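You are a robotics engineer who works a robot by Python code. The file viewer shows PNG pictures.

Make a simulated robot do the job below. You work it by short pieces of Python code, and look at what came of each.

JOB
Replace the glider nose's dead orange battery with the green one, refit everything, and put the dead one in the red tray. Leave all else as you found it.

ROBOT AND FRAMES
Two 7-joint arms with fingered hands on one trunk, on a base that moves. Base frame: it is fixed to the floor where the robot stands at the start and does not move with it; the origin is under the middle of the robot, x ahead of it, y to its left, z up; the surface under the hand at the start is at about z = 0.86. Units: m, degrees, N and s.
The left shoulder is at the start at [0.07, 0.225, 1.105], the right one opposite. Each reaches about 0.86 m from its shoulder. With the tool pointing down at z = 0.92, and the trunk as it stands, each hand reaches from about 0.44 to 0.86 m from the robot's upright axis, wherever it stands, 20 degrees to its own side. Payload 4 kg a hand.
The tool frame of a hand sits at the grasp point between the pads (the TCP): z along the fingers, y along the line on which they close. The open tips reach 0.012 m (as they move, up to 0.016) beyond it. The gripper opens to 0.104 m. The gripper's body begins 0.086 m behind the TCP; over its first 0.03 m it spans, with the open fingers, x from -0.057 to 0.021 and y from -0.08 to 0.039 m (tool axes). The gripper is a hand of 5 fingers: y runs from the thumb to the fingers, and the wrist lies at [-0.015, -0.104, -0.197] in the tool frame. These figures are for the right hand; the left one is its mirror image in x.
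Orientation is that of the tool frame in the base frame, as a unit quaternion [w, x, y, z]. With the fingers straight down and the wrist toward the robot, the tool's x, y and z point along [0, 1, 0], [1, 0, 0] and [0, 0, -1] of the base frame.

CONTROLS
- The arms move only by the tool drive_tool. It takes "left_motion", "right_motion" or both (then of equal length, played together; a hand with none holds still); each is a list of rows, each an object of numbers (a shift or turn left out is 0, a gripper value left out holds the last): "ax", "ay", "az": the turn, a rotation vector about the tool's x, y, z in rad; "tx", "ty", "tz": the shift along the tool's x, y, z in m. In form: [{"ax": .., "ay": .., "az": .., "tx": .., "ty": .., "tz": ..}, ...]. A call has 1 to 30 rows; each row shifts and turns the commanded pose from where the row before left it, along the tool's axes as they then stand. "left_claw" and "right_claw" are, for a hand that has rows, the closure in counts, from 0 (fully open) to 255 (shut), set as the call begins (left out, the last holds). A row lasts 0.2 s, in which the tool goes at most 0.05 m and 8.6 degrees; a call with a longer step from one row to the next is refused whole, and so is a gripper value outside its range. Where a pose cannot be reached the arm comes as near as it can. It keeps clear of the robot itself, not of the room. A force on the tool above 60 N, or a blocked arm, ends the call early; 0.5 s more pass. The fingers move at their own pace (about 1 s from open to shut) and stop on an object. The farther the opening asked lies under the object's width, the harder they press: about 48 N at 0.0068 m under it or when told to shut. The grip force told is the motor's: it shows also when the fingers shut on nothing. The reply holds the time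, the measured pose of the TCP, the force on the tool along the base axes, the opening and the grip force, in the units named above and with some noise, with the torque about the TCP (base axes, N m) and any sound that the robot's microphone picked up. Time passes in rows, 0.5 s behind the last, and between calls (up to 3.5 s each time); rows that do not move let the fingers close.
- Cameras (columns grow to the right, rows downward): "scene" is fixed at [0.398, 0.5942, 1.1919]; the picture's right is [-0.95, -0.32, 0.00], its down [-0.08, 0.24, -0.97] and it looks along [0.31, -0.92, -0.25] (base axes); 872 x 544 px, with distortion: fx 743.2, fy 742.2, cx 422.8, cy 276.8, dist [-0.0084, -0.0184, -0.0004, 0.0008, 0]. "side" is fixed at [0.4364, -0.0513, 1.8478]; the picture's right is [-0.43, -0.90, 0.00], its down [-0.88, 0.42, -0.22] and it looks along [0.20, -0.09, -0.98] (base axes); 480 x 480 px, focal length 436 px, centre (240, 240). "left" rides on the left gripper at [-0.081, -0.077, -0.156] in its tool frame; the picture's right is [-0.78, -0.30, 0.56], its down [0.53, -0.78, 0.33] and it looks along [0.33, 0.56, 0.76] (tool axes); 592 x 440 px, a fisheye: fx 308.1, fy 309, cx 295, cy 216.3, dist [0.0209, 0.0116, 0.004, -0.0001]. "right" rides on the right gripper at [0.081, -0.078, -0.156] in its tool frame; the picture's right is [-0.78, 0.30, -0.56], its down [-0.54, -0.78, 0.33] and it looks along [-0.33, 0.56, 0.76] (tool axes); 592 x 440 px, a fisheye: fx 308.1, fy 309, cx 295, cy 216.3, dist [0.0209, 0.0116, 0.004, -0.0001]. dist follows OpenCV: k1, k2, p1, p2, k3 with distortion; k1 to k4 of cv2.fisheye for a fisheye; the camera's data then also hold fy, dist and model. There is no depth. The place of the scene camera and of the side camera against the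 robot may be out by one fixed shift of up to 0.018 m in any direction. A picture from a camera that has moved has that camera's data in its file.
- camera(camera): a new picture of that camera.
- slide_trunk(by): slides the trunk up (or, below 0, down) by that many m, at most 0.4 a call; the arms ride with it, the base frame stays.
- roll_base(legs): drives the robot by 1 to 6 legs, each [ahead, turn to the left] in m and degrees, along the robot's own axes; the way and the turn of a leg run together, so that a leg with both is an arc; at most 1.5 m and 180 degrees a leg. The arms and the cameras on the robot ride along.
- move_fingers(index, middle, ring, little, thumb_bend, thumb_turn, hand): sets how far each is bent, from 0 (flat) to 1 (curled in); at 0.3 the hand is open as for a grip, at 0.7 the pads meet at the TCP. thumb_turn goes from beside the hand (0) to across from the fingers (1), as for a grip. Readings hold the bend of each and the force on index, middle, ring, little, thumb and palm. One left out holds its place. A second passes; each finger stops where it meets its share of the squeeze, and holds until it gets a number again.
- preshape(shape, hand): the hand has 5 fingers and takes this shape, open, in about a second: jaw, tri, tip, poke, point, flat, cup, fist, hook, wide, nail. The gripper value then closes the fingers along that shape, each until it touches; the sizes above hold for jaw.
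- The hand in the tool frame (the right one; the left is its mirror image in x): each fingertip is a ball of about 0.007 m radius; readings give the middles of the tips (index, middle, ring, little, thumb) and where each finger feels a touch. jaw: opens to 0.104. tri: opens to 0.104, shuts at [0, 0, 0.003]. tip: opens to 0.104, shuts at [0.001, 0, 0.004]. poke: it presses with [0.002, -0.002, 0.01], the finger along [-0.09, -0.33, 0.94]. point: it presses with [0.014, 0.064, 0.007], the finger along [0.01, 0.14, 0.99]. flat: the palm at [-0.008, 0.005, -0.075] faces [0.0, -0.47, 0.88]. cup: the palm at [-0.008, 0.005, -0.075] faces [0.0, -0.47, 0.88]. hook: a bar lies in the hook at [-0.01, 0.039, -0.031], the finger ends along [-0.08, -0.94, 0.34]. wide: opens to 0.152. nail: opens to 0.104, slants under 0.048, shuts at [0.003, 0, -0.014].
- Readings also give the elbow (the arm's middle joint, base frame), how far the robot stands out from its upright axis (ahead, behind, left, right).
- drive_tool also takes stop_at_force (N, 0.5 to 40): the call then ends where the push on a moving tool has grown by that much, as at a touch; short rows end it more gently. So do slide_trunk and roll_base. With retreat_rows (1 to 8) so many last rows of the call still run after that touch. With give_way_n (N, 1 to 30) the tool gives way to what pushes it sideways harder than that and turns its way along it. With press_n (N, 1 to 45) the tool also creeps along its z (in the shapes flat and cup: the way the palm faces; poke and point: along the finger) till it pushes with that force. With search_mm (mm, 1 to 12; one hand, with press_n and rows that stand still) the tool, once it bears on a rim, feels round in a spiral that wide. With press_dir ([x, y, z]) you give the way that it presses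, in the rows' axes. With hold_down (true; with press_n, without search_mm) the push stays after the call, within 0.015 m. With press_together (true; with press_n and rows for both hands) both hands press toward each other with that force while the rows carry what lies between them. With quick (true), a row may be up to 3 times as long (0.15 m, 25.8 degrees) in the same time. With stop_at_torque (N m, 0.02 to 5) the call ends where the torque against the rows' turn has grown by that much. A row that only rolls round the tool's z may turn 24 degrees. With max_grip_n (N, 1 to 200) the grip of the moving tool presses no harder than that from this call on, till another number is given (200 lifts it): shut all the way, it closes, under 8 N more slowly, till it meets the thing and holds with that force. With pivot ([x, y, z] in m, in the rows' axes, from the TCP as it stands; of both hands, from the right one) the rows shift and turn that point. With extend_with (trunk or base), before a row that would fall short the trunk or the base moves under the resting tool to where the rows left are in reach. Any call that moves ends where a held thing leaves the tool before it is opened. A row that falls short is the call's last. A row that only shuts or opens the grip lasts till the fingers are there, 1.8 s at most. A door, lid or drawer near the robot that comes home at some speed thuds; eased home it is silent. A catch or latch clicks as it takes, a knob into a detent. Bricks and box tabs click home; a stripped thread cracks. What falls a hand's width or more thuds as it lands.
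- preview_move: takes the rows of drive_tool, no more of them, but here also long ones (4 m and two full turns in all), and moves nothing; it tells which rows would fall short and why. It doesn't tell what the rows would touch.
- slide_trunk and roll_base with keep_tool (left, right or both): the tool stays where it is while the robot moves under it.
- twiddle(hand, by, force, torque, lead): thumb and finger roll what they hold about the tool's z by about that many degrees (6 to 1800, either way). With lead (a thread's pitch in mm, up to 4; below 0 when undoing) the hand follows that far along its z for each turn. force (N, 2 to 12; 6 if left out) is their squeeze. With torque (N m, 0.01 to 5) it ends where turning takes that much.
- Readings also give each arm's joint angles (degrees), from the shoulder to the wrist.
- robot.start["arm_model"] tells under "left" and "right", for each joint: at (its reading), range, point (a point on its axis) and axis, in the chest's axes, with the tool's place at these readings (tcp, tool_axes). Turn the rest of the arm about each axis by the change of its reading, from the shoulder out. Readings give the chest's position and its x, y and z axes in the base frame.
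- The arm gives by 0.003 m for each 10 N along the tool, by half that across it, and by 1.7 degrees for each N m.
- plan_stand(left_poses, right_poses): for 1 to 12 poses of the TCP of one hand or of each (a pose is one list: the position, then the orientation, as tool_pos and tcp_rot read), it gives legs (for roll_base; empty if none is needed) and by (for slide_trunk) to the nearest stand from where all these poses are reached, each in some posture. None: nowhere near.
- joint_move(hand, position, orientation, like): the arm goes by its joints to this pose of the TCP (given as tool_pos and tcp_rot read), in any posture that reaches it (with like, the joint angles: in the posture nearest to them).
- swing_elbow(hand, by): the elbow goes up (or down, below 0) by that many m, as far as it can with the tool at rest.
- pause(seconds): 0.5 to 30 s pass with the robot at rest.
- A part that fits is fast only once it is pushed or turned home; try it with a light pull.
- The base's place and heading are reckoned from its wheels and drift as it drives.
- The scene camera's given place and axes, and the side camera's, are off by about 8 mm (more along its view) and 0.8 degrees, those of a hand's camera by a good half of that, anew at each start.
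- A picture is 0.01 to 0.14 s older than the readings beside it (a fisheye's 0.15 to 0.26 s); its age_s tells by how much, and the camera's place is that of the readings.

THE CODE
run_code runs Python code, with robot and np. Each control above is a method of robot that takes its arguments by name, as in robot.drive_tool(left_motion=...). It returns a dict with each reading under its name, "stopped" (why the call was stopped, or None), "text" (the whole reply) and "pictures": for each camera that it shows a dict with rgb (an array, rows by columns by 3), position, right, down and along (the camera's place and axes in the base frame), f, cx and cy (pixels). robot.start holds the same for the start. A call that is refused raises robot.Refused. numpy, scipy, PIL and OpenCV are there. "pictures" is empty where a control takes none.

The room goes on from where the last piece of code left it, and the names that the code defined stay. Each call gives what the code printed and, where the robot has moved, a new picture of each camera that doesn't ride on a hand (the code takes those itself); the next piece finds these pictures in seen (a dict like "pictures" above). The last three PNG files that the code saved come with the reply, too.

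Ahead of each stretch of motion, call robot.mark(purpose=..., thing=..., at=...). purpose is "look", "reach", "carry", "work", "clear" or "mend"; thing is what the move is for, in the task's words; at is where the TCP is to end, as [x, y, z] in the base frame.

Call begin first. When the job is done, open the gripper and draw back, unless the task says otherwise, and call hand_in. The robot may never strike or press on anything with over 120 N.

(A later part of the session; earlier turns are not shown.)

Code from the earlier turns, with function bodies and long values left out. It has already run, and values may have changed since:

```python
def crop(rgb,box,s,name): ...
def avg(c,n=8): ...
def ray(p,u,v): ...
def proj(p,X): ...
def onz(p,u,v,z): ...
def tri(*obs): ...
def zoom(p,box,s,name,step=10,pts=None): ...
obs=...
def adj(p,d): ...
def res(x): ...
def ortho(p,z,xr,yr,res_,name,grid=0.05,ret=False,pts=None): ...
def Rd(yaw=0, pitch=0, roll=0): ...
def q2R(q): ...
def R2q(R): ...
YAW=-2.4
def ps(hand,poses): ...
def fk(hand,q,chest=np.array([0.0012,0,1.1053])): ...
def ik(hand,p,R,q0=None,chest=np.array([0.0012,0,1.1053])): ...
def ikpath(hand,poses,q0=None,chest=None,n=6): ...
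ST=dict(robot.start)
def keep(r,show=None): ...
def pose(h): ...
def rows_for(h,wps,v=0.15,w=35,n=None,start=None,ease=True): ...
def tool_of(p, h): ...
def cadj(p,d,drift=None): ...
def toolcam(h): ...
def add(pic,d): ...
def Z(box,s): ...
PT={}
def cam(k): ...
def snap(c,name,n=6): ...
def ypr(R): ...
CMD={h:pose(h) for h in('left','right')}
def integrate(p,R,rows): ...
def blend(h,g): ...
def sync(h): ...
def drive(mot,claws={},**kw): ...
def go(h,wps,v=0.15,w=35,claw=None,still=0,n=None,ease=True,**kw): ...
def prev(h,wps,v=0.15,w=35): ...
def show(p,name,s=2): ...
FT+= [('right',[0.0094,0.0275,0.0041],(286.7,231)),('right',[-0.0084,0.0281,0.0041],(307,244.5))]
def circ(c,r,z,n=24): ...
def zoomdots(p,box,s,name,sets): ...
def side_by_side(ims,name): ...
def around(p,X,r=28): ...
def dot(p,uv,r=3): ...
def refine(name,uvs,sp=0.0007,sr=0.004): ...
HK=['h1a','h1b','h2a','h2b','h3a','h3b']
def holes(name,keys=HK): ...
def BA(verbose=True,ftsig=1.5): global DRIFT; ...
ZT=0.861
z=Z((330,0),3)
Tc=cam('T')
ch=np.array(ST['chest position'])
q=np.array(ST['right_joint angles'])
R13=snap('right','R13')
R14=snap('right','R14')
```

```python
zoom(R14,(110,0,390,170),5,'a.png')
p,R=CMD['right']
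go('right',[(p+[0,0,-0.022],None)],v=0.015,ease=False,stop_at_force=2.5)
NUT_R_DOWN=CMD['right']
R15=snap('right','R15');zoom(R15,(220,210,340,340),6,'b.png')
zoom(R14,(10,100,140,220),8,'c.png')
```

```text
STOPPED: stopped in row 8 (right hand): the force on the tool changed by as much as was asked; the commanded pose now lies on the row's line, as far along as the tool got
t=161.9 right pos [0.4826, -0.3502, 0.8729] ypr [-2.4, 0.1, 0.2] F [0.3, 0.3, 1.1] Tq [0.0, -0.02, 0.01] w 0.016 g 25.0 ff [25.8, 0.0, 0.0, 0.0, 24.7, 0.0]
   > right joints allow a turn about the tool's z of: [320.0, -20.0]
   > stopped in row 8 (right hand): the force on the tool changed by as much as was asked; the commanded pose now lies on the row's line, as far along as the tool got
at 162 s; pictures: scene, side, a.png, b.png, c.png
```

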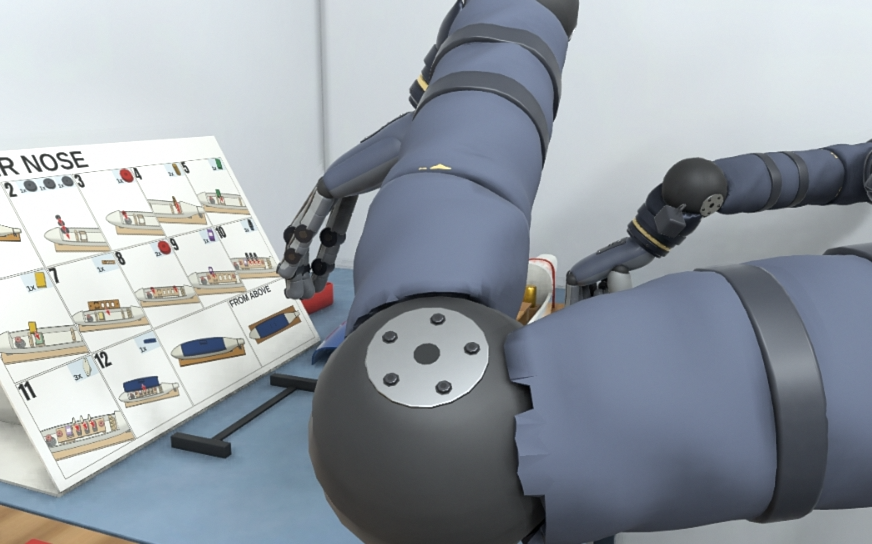

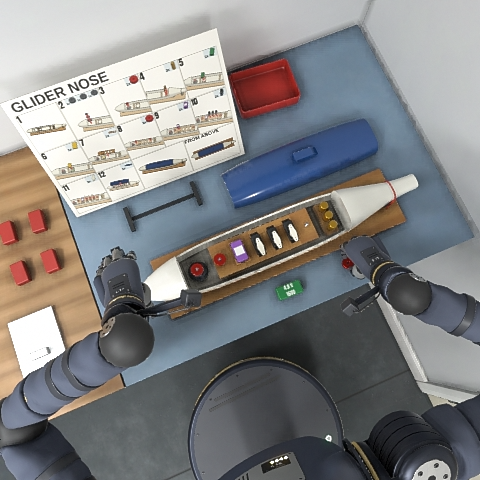

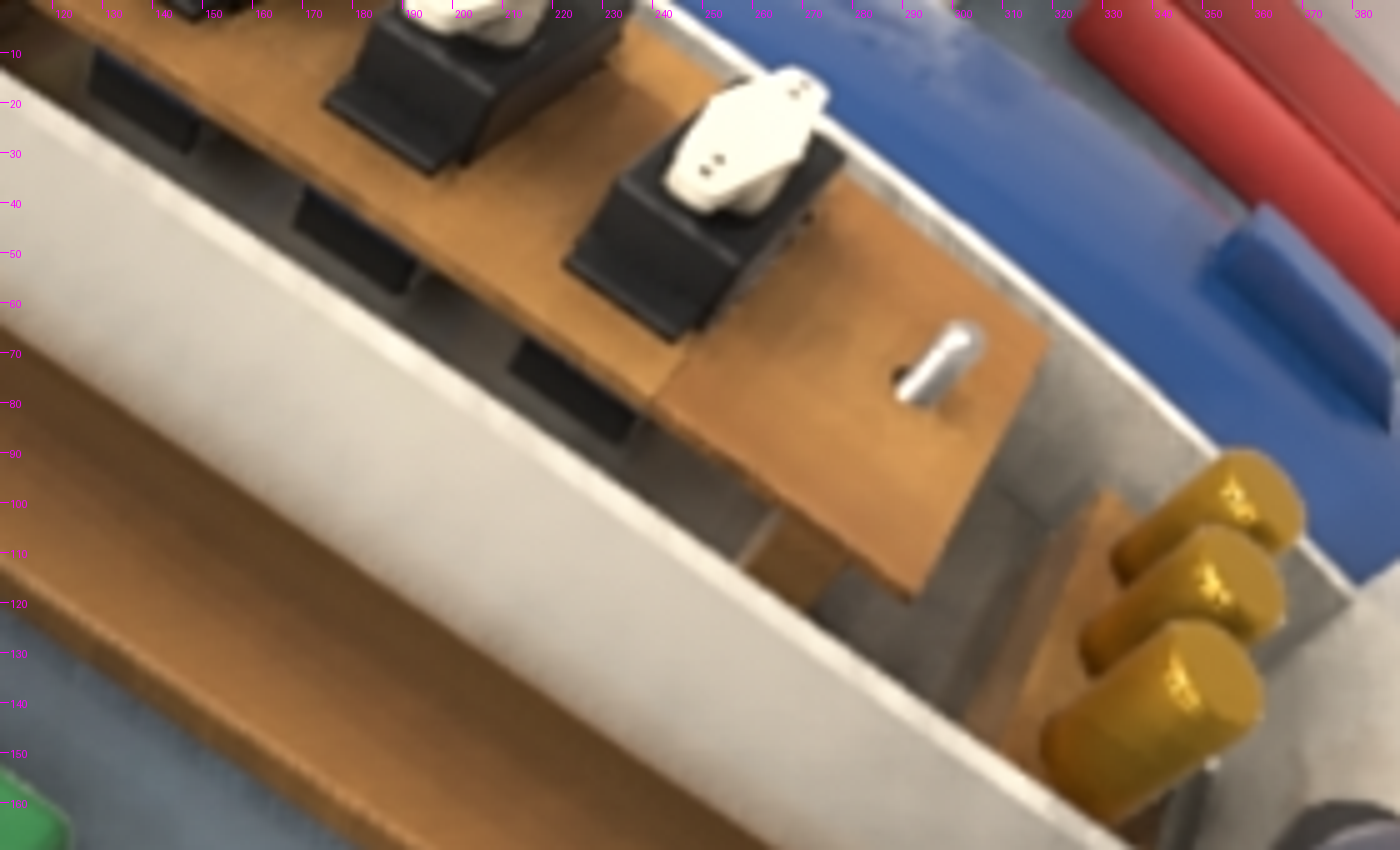

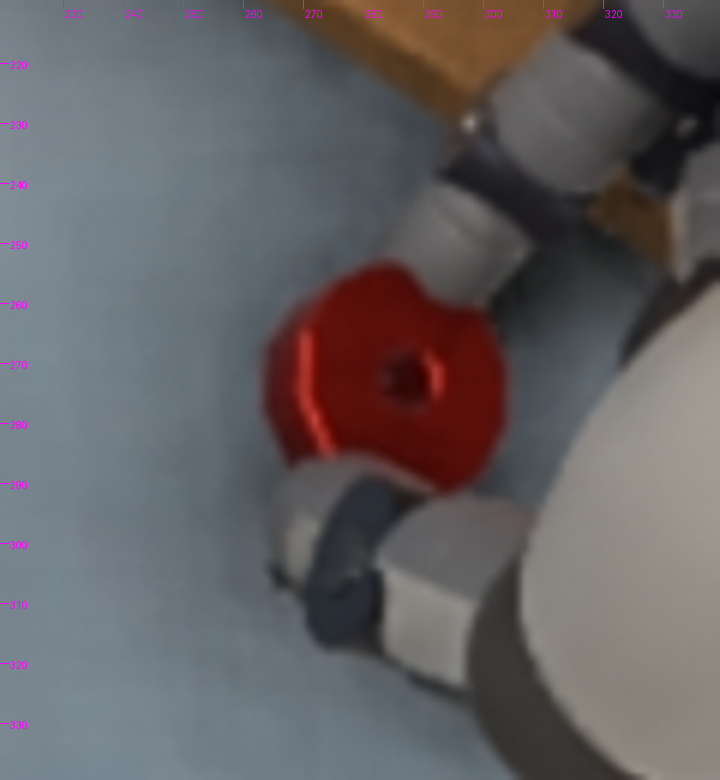

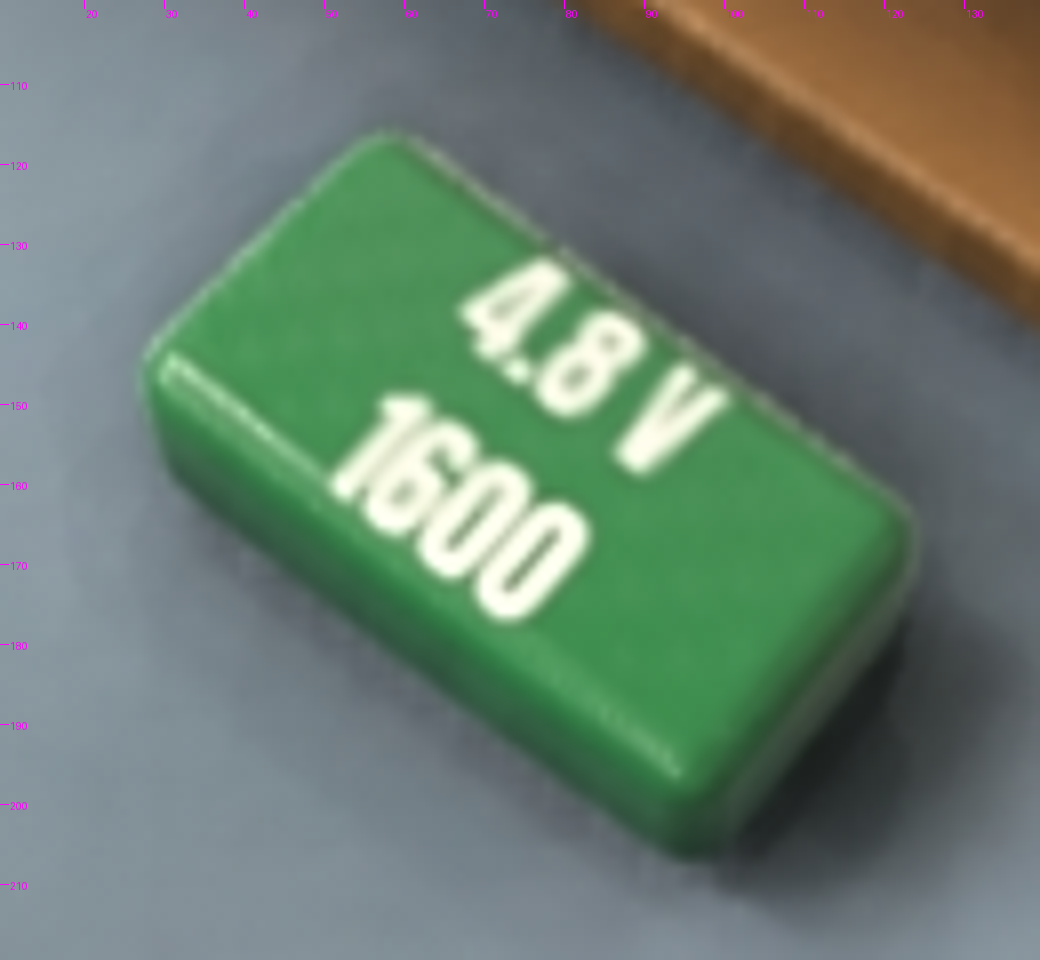

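```python
z=Z((110,0),5)
add('R14',{'nutR':z(965,333),'t_rf':z(1050,342),'t_rn':z(916,592),'h3a':z(805,85),'h3b':z(706,170)})
def go2(wr,wl,v=0.13,w=35,cr=None,cl=None,**kw):
    a=rows_for('right',wr,v,w,start=CMD['right']);b=rows_for('left',wl,v,w,start=CMD['left']);n=max(len(a),len(b))
    a=rows_for('right',wr,v,w,n=n,start=CMD['right']);b=rows_for('left',wl,v,w,n=n,start=CMD['left'])
    return drive({'right':a,'left':b},{'right':cr,'left':cl},**kw)
robot.mark(purpose='clear',thing='rear tray nut',at=[0.55,-0.36,1.02])
go('right',[],still=1,claw=160)
R16=snap('right','R16')
robot.mark(purpose='reach',thing='front tray nut',at=[0.597,-0.088,0.9415])
keep(robot.preshape(shape='tip',hand='left'),'left');sync('left')
p,R=CMD['right']
go2([(p+[0,0,0.05],None),((0.50,-0.355,0.99),Rd(YAW)),((0.55,-0.36,1.02),Rd(YAW))],[((0.598,-0.06,1.015),Rd(YAW)),((0.597,-0.088,0.975),Rd(YAW))],cl=160)
L17=snap('left','L17');R17=snap('right','R17');show(L17,'a.png');show(R17,'b.png')
tp,tR=pose('left');print(ST['left_fingertips'])
zoom(L17,(250,170,530,420),5,'c.png',10,pts=list(proj(L17,tp+np.array(ST['left_fingertips'])@tR.T))+list(proj(L17,[PT[k] for k in HK+['nutF','lab1','lab2','lab3','lab4','t_ff','t_fn']])))
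```

```text
t=163.4 right pos [0.4827, -0.3502, 0.8727] ypr [-2.4, 0.1, 0.2] F [-0.6, -0.5, 0.7] Tq [-0.04, 0.0, 0.0] w 0.041 g 0.0 ff [0.5, 0.0, 0.0, 0.1, 0.1, 0.0]
   > right joints allow a turn about the tool's z of: [320.0, -20.0]
t=164.3 left pos [0.6008, 0.0675, 1.0305] ypr [0.2, -0.0, 0.0] F [-0.2, 0.7, -0.1] Tq [-0.01, -0.01, 0.03] w 0.1033 g 0.1 ff [0.1, 0.0, 0.0, 0.0, 0.1, 0.0]
t=166.4 right pos [0.5491, -0.3591, 1.0188] ypr [-2.4, -0.2, -0.3] F [0.1, 0.1, -0.3] Tq [0.01, 0.04, 0.02] w 0.0413 g 0.1 ff [0.0, 0.1, 0.0, 0.1, 0.1, 0.0]
   > left joints allow a turn about the tool's z of: [170.0, -80.0]
   > right joints allow a turn about the tool's z of: [320.0, -20.0]
t=166.4 left pos [0.5966, -0.087, 0.9744] ypr [-2.4, -0.2, 0.2] F [-0.5, -0.3, 0.8] Tq [-0.02, -0.03, -0.01] w 0.0387 g 0.0 ff [0.0, 0.0, 0.0, 0.1, 0.0, 0.0]
   > left joints allow a turn about the tool's z of: [170.0, -80.0]
   > right joints allow a turn about the tool's z of: [320.0, -20.0]
[[-0.0005, 0.0261, 0.0037], [0.0091, -0.0043, -0.0463], [0.0251, -0.007, -0.0555], [0.0363, -0.0074, -0.0616], [0.0002, -0.0286, 0.0031]]
at 166 s; pictures: scene, side, a.png, b.png, c.png
```

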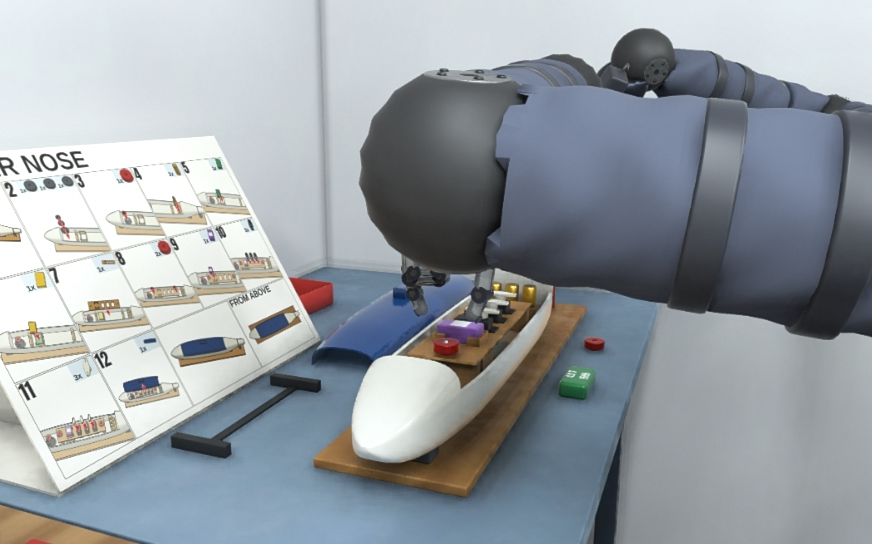

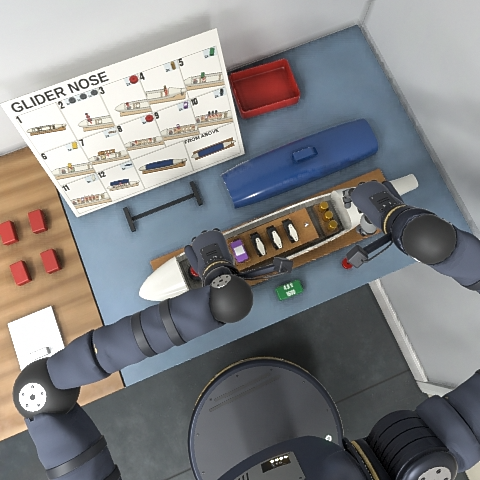

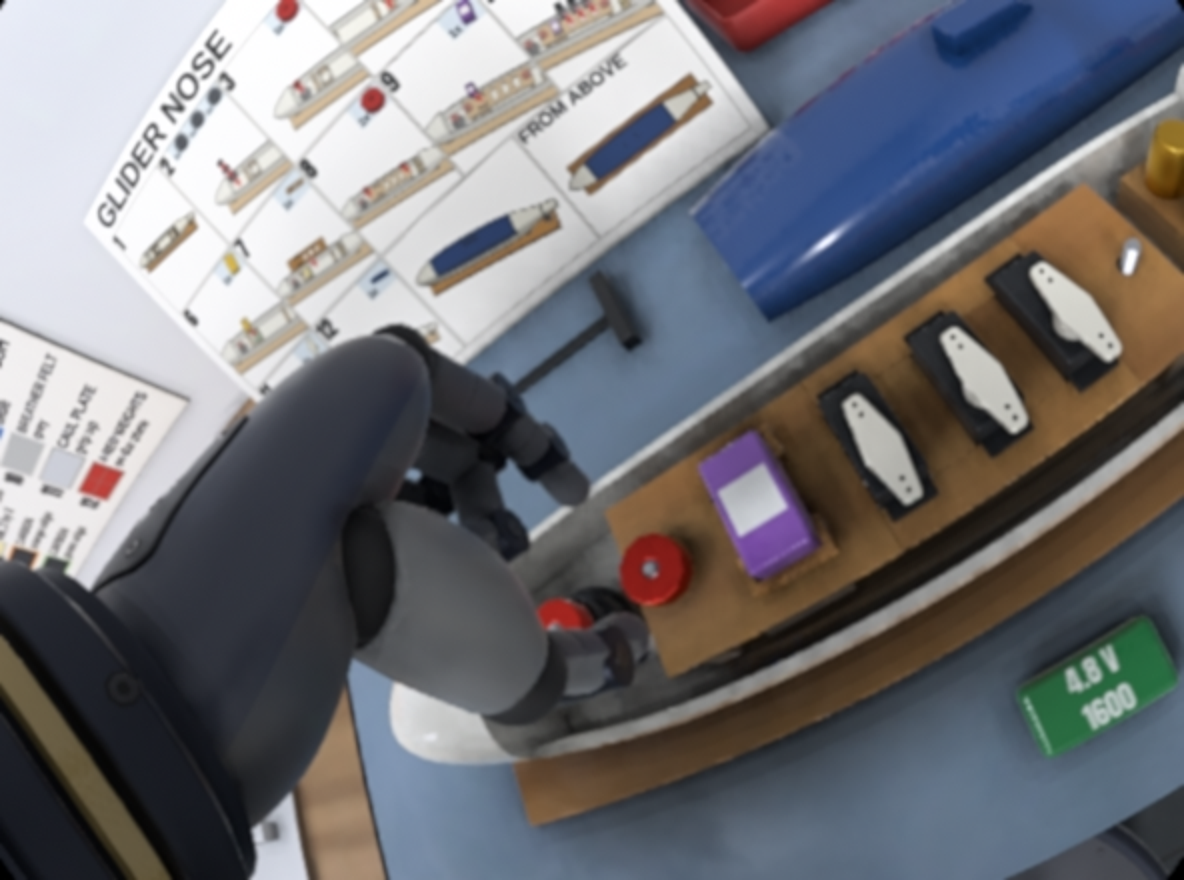

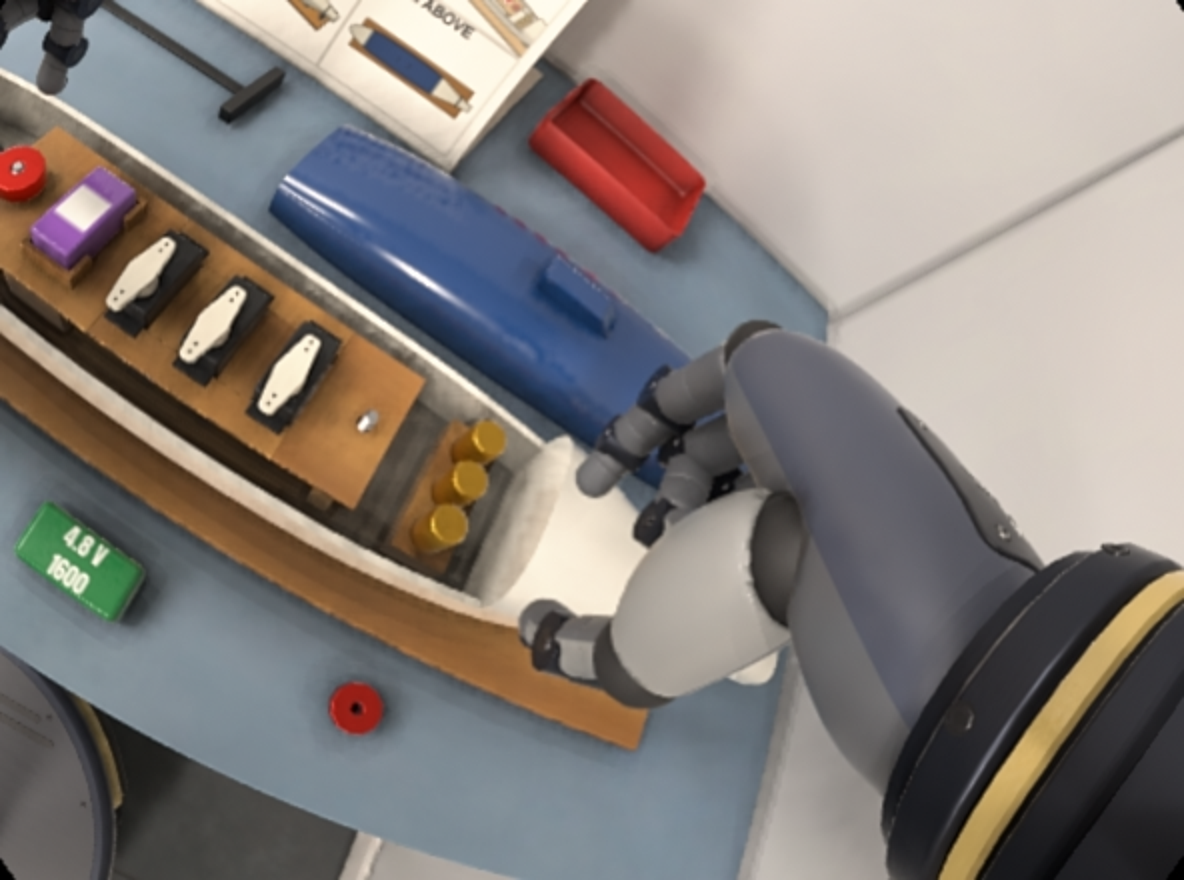

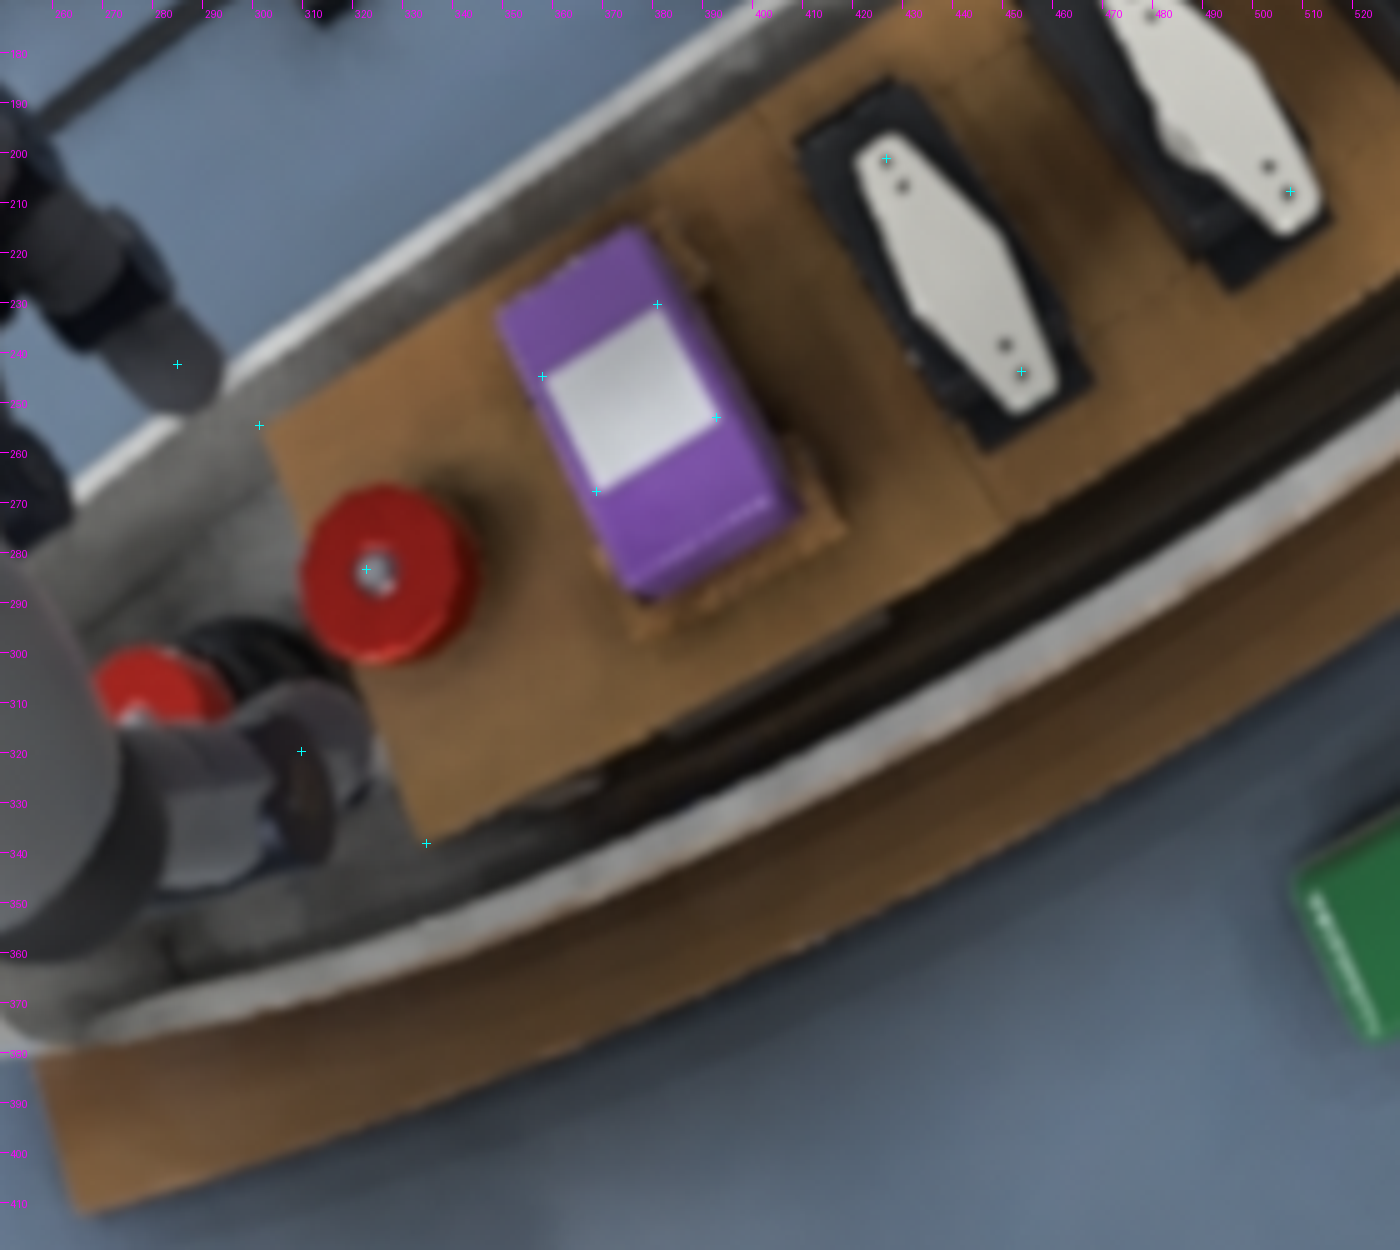

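```python
z=Z((250,170),5)
add('L17',{'nutF':z(373,570),'t_ff':z(262,427),'t_fn':z(425,843),'lab1':z(544,378),'lab2':z(660,307),'lab3':z(718,418),'lab4':z(599,493),'wood_nn':z(79,1217)})
add('L17',holes('L17'));add('R17',holes('R17'))
z=Z((0,0),2)
add('L17',{'nutR':z(1131,246),'t_rf':z(1083,183),'ib_r':z(768,130)})
add('R17',{'nutF':z(17,167),'t_rf':z(425,378),'t_rn':z(355,505),'t_ff':z(56,128),'nutR':z(371,417)})
FT.append(('left',[-0.0005,0.0261,0.0037],(284.5,242.5)))
BA(['nutR','nutF','t_ff','t_fn','t_rf','t_rn']+HK+['lab1','lab3','s_nf','s_nn','s_tf','s_tn'])
NR=PT['nutR'][:2].copy();NF=PT['nutF'][:2].copy()
S17=snap('scene','S17');zoom(S17,(380,250,620,420),5,'a.png')
go('left',[((NF[0],NF[1],0.955),Rd(YAW)),((NF[0],NF[1],0.9402),Rd(YAW))],v=0.04,claw=168)
L18=snap('left','L18');L18=refine('L18',holes('L18'))
tp,tR=pose('left');print(ST['left_fingertips'])
zoomdots(L18,(250,220,350,340),7,'b.png',[(circ(NF,0.013,0.938),'cyan'),(tp+np.array(ST['left_fingertips'])@tR.T,'lime')]);
```

```text
cost 93.6 n 280 drift [-0.0027 -0.0004  0.0004]
side [ 0.0102  0.0067  0.0079  0.0053 -0.0021 -0.01  ]
scene [ 0.0169  0.0116  0.0197  0.0093 -0.0131 -0.0053]
left [ 0.0015 -0.0031  0.0026 -0.0055  0.0002  0.0025]
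right [ 0.0029 -0.0007 -0.0019 -0.0052  0.0037 -0.0032]
nutR [ 0.5891 -0.2901  0.9386] {}
nutF [ 0.5968 -0.0889  0.9384] {}
t_ff [ 0.6323 -0.077   0.9272] {}
t_fn [ 0.561  -0.074   0.9248] {}
t_rf [ 0.624  -0.3049  0.9269] {'R17': [-0.8, 1.7]}
t_rn [ 0.5534 -0.3025  0.9273] {'R17': [-1.1, 1.7]}
h1a [ 0.5989 -0.1783  0.9501] {'R17': [2.3, -2.1]}
h1b [ 0.5673 -0.1774  0.9503] {}
h2a [ 0.5975 -0.216   0.9502] {'R17': [2.1, -2.6]}
h2b [ 0.5658 -0.2149  0.9507] {}
h3a [ 0.5962 -0.2534  0.9502] {'R17': [1.5, -1.9]}
h3b [ 0.5645 -0.2523  0.9506] {}
lab1 [ 0.6041 -0.1255  0.9445] {}
lab3 [ 0.5857 -0.143   0.9448] {}
s_nf [0.8113 0.0584 0.8715] {}
s_nn [0.7521 0.0596 0.8718] {}
s_tf [ 0.8055 -0.1065  0.871 ] {}
s_tn [ 0.7459 -0.1043  0.8716] {}
t=168.0 left pos [0.5963, -0.0902, 0.9406] ypr [-2.4, -0.2, 0.2] F [-0.6, -0.3, -1.0] Tq [0.03, 0.01, 0.0] w 0.0358 g 0.1 ff [0.0, 0.0, 0.1, 0.0, 0.1, 0.0]
   > left joints allow a turn about the tool's z of: [170.0, -80.0]
L18 corr [ 0.0004 -0.0002 -0.0003 -0.0003  0.0067  0.0012] rms 0.33
[[0.0008, 0.0249, 0.0047], [0.0091, -0.0043, -0.0463], [0.0251, -0.007, -0.0555], [0.0363, -0.0074, -0.0616], [-0.0001, -0.0251, 0.0024]]
at 168 s; pictures: scene, side, a.png, b.png
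```

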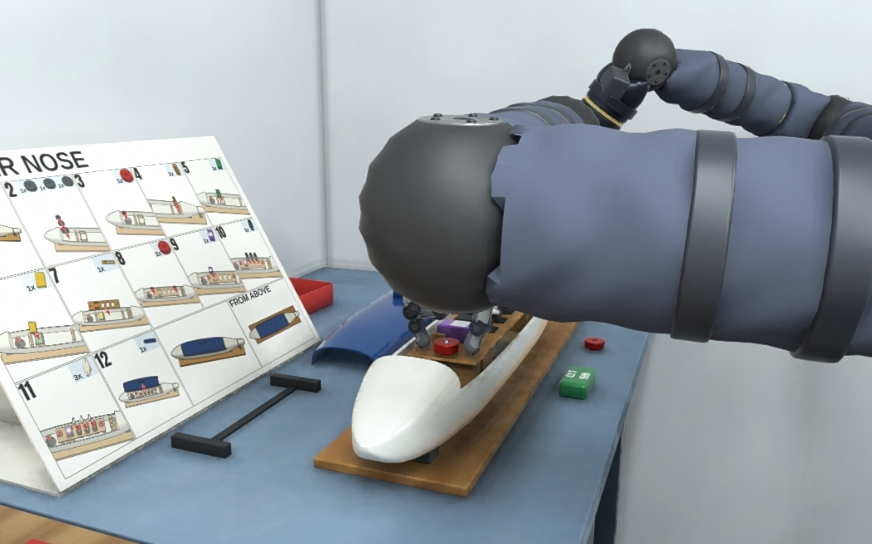

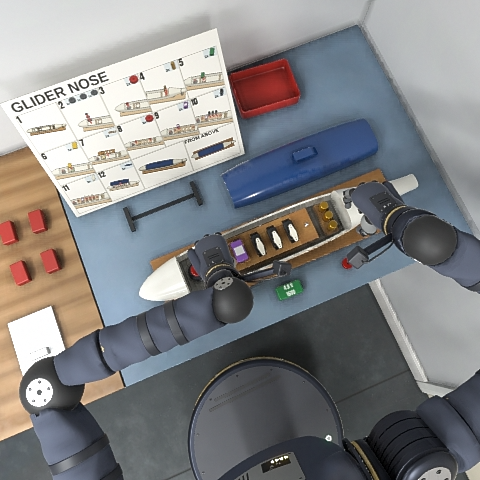

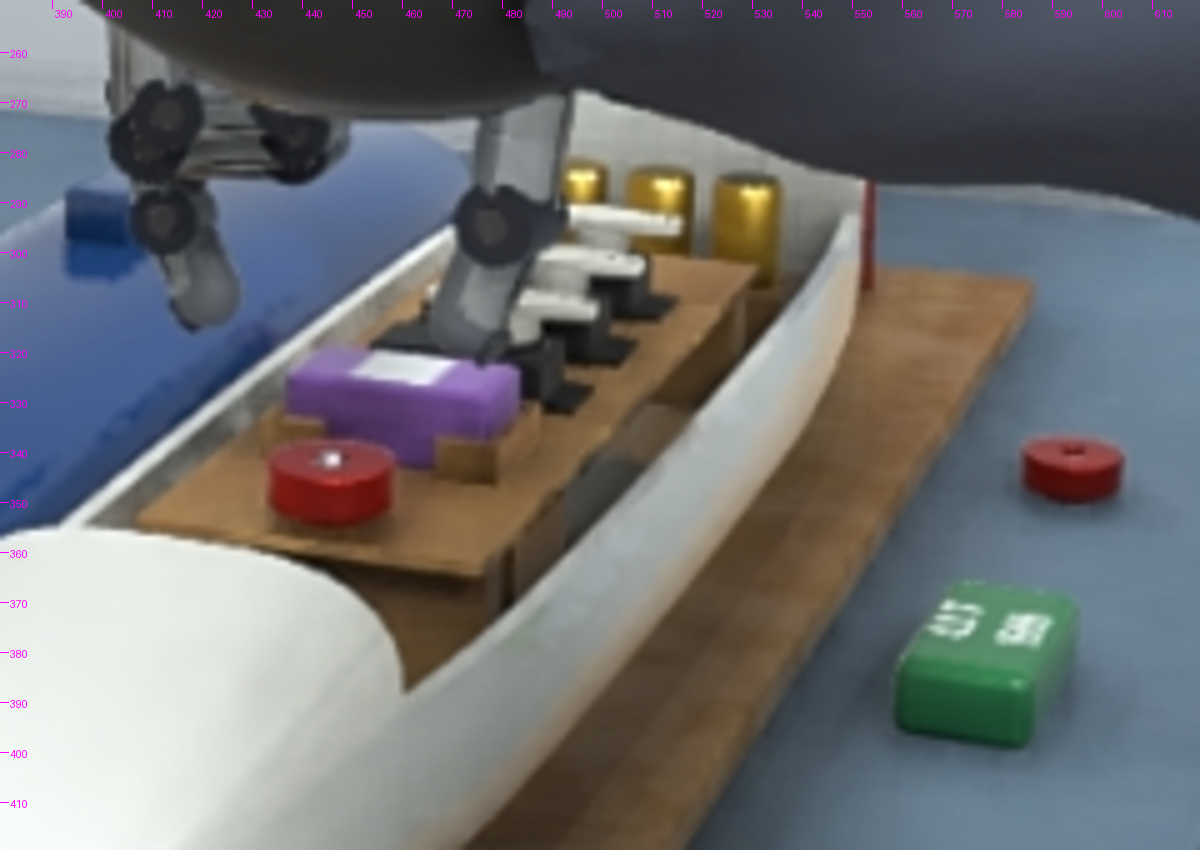

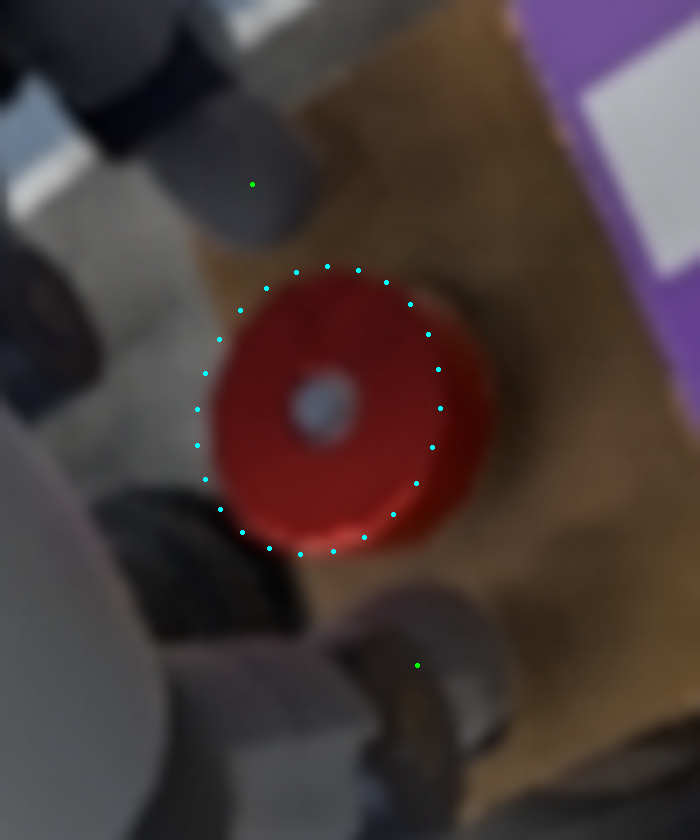

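```python
for k in['h1a','h2a','h3a']: obs[k].pop('R17',None)
robot.mark(purpose='work',thing='front tray nut',at=[0.598,-0.089,0.947])
go('left',[((NF[0]+0.001,NF[1],0.9402),Rd(YAW))],n=2,claw=255,max_grip_n=8)
print(ST['left_fingertips'])
r=keep(robot.twiddle(hand='left',by=-1800,force=8,lead=-0.8),'left');sync('left')
L19=snap('left','L19');show(L19,'a.png');print(ST['left_fingertips'])
R19=snap('right','R19');show(R19,'b.png')
```

```text
t=169.9 left pos [0.5967, -0.0899, 0.9404] ypr [-2.4, -0.2, 0.2] F [-0.4, -1.4, 0.6] Tq [-0.01, 0.01, -0.02] w 0.023 g 3.6 ff [3.7, 0.1, 0.1, 0.1, 4.5, 0.0]
   > left joints allow a turn about the tool's z of: [170.0, -80.0]
[[-0.0007, 0.0187, 0.0037], [0.0092, -0.004, -0.0563], [0.0241, -0.0076, -0.0619], [0.0361, -0.008, -0.0681], [-0.0013, -0.0184, 0.0031]]
t=243.6 left pos [0.5984, -0.0877, 0.9443] ypr [58.0, 0.3, -1.2] F [-0.5, -0.5, -0.3] Tq [0.01, -0.01, -0.03] w 0.0285 g 0.1 ff [0.0, 0.1, 0.1, 0.0, 0.0, 0.0]
   > fingers rolled: -960.0
   > strokes: 6
[[0.0002, 0.0223, 0.0038], [0.0094, -0.0035, -0.0473], [0.0252, -0.0067, -0.0549], [0.0355, -0.0088, -0.0626], [0.0008, -0.0229, 0.0032]]
at 244 s; pictures: scene, side, a.png, b.png
```

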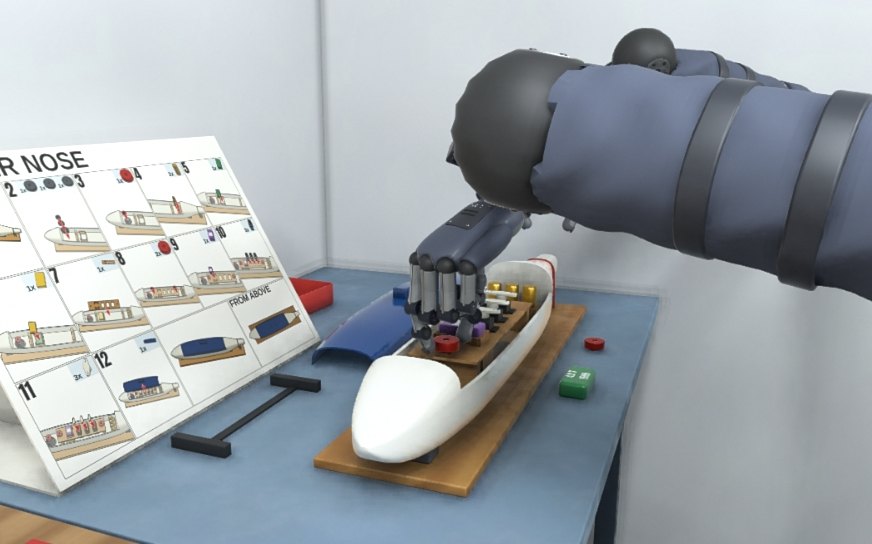

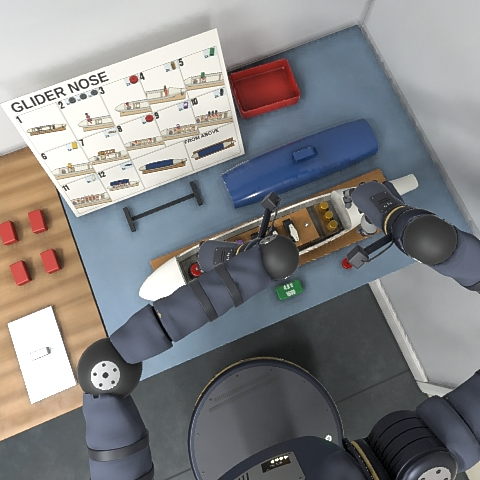

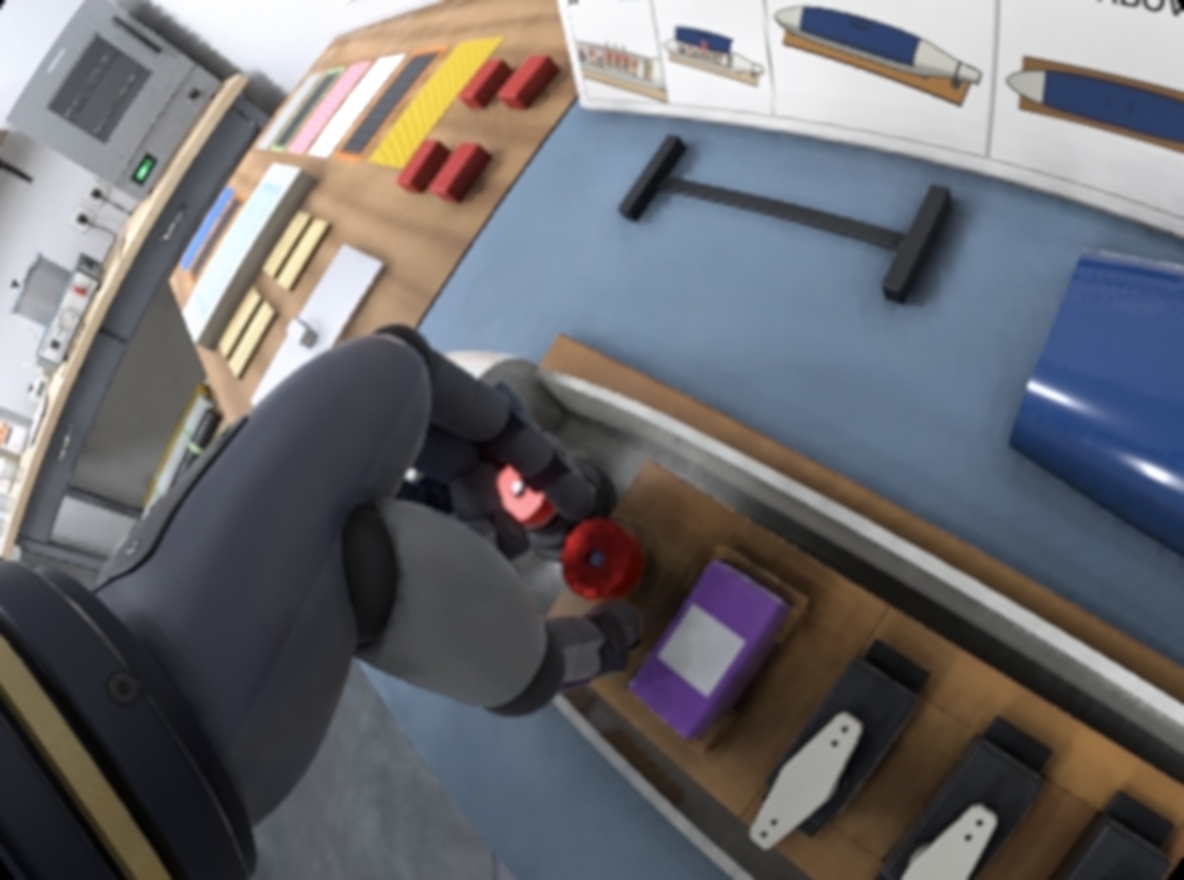

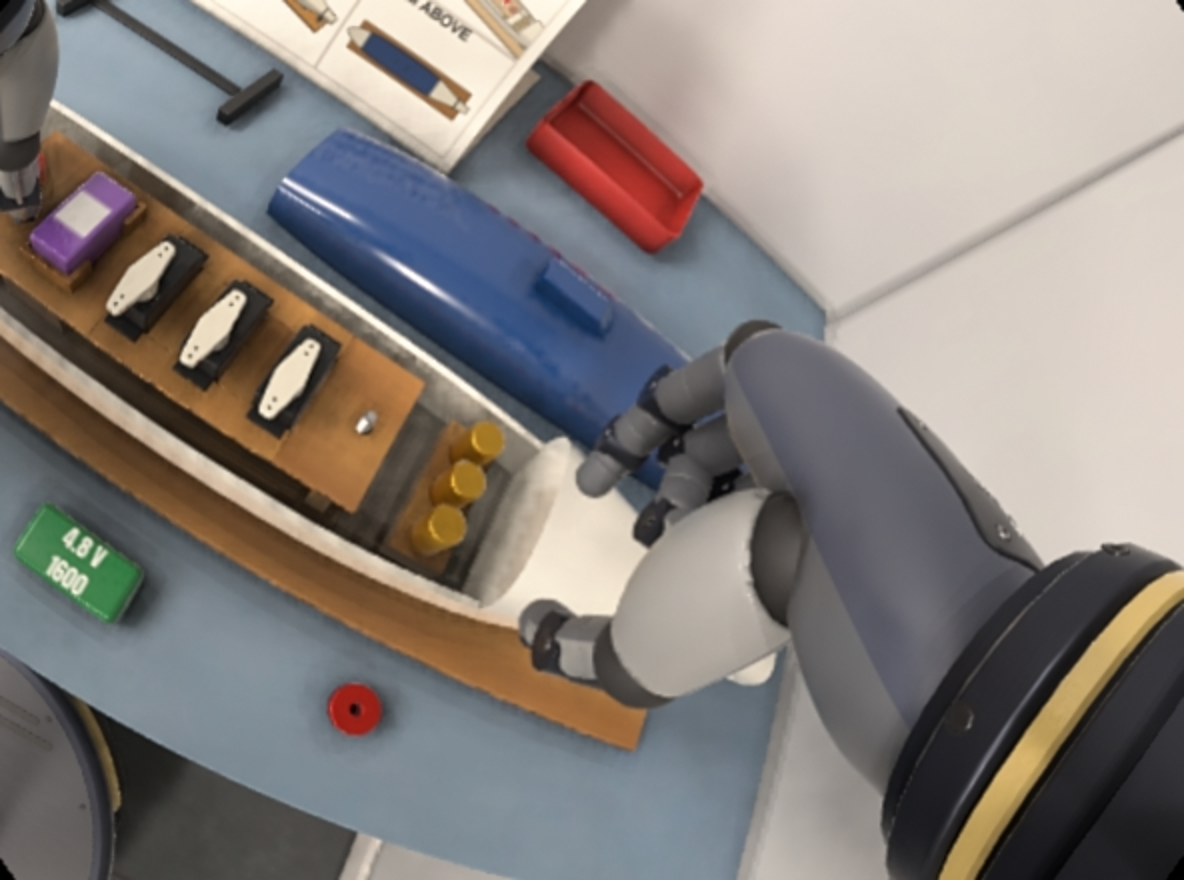

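```python
S19=snap('scene','S19');zoom(S19,(395,290,505,375),10,'a.png')
p,R=CMD['left']
go('left',[((NF[0],NF[1],0.9412),Rd(58))],n=2)
r=keep(robot.twiddle(hand='left',by=-900,force=8,lead=-0.8),'left');sync('left')
L20=snap('left','L20');show(L20,'b.png');print(ST['left_fingertips'])
S20=snap('scene','S20');zoom(S20,(395,290,505,375),10,'c.png')
```

```text
t=244.3 left pos [0.5961, -0.0892, 0.9417] ypr [58.0, 0.4, -0.0] F [0.3, 0.5, -0.4] Tq [-0.01, 0.0, -0.02] w 0.0285 g 0.0 ff [0.1, 0.0, 0.0, 0.0, 0.0, 0.0]
   > left joints allow a turn about the tool's z of: [230.0, -20.0]
STOPPED: it has come off its thread and is still held
t=288.7 left pos [0.5995, -0.0883, 0.9478] ypr [58.2, 0.4, 0.1] F [0.1, -0.3, 0.7] Tq [0.0, 0.01, -0.03] w 0.0178 g 7.8 ff [7.8, 0.1, 0.1, 0.1, 7.8, 0.0]
   > fingers rolled: -540.0
   > strokes: 4
   > stopped: it has come off its thread and is still held
[[-0.0007, 0.0162, 0.0043], [0.008, -0.0031, -0.0597], [0.0253, -0.0032, -0.066], [0.0362, -0.0046, -0.07], [0.0002, -0.0176, 0.0027]]
at 289 s; pictures: scene, side, a.png, b.png, c.png
```

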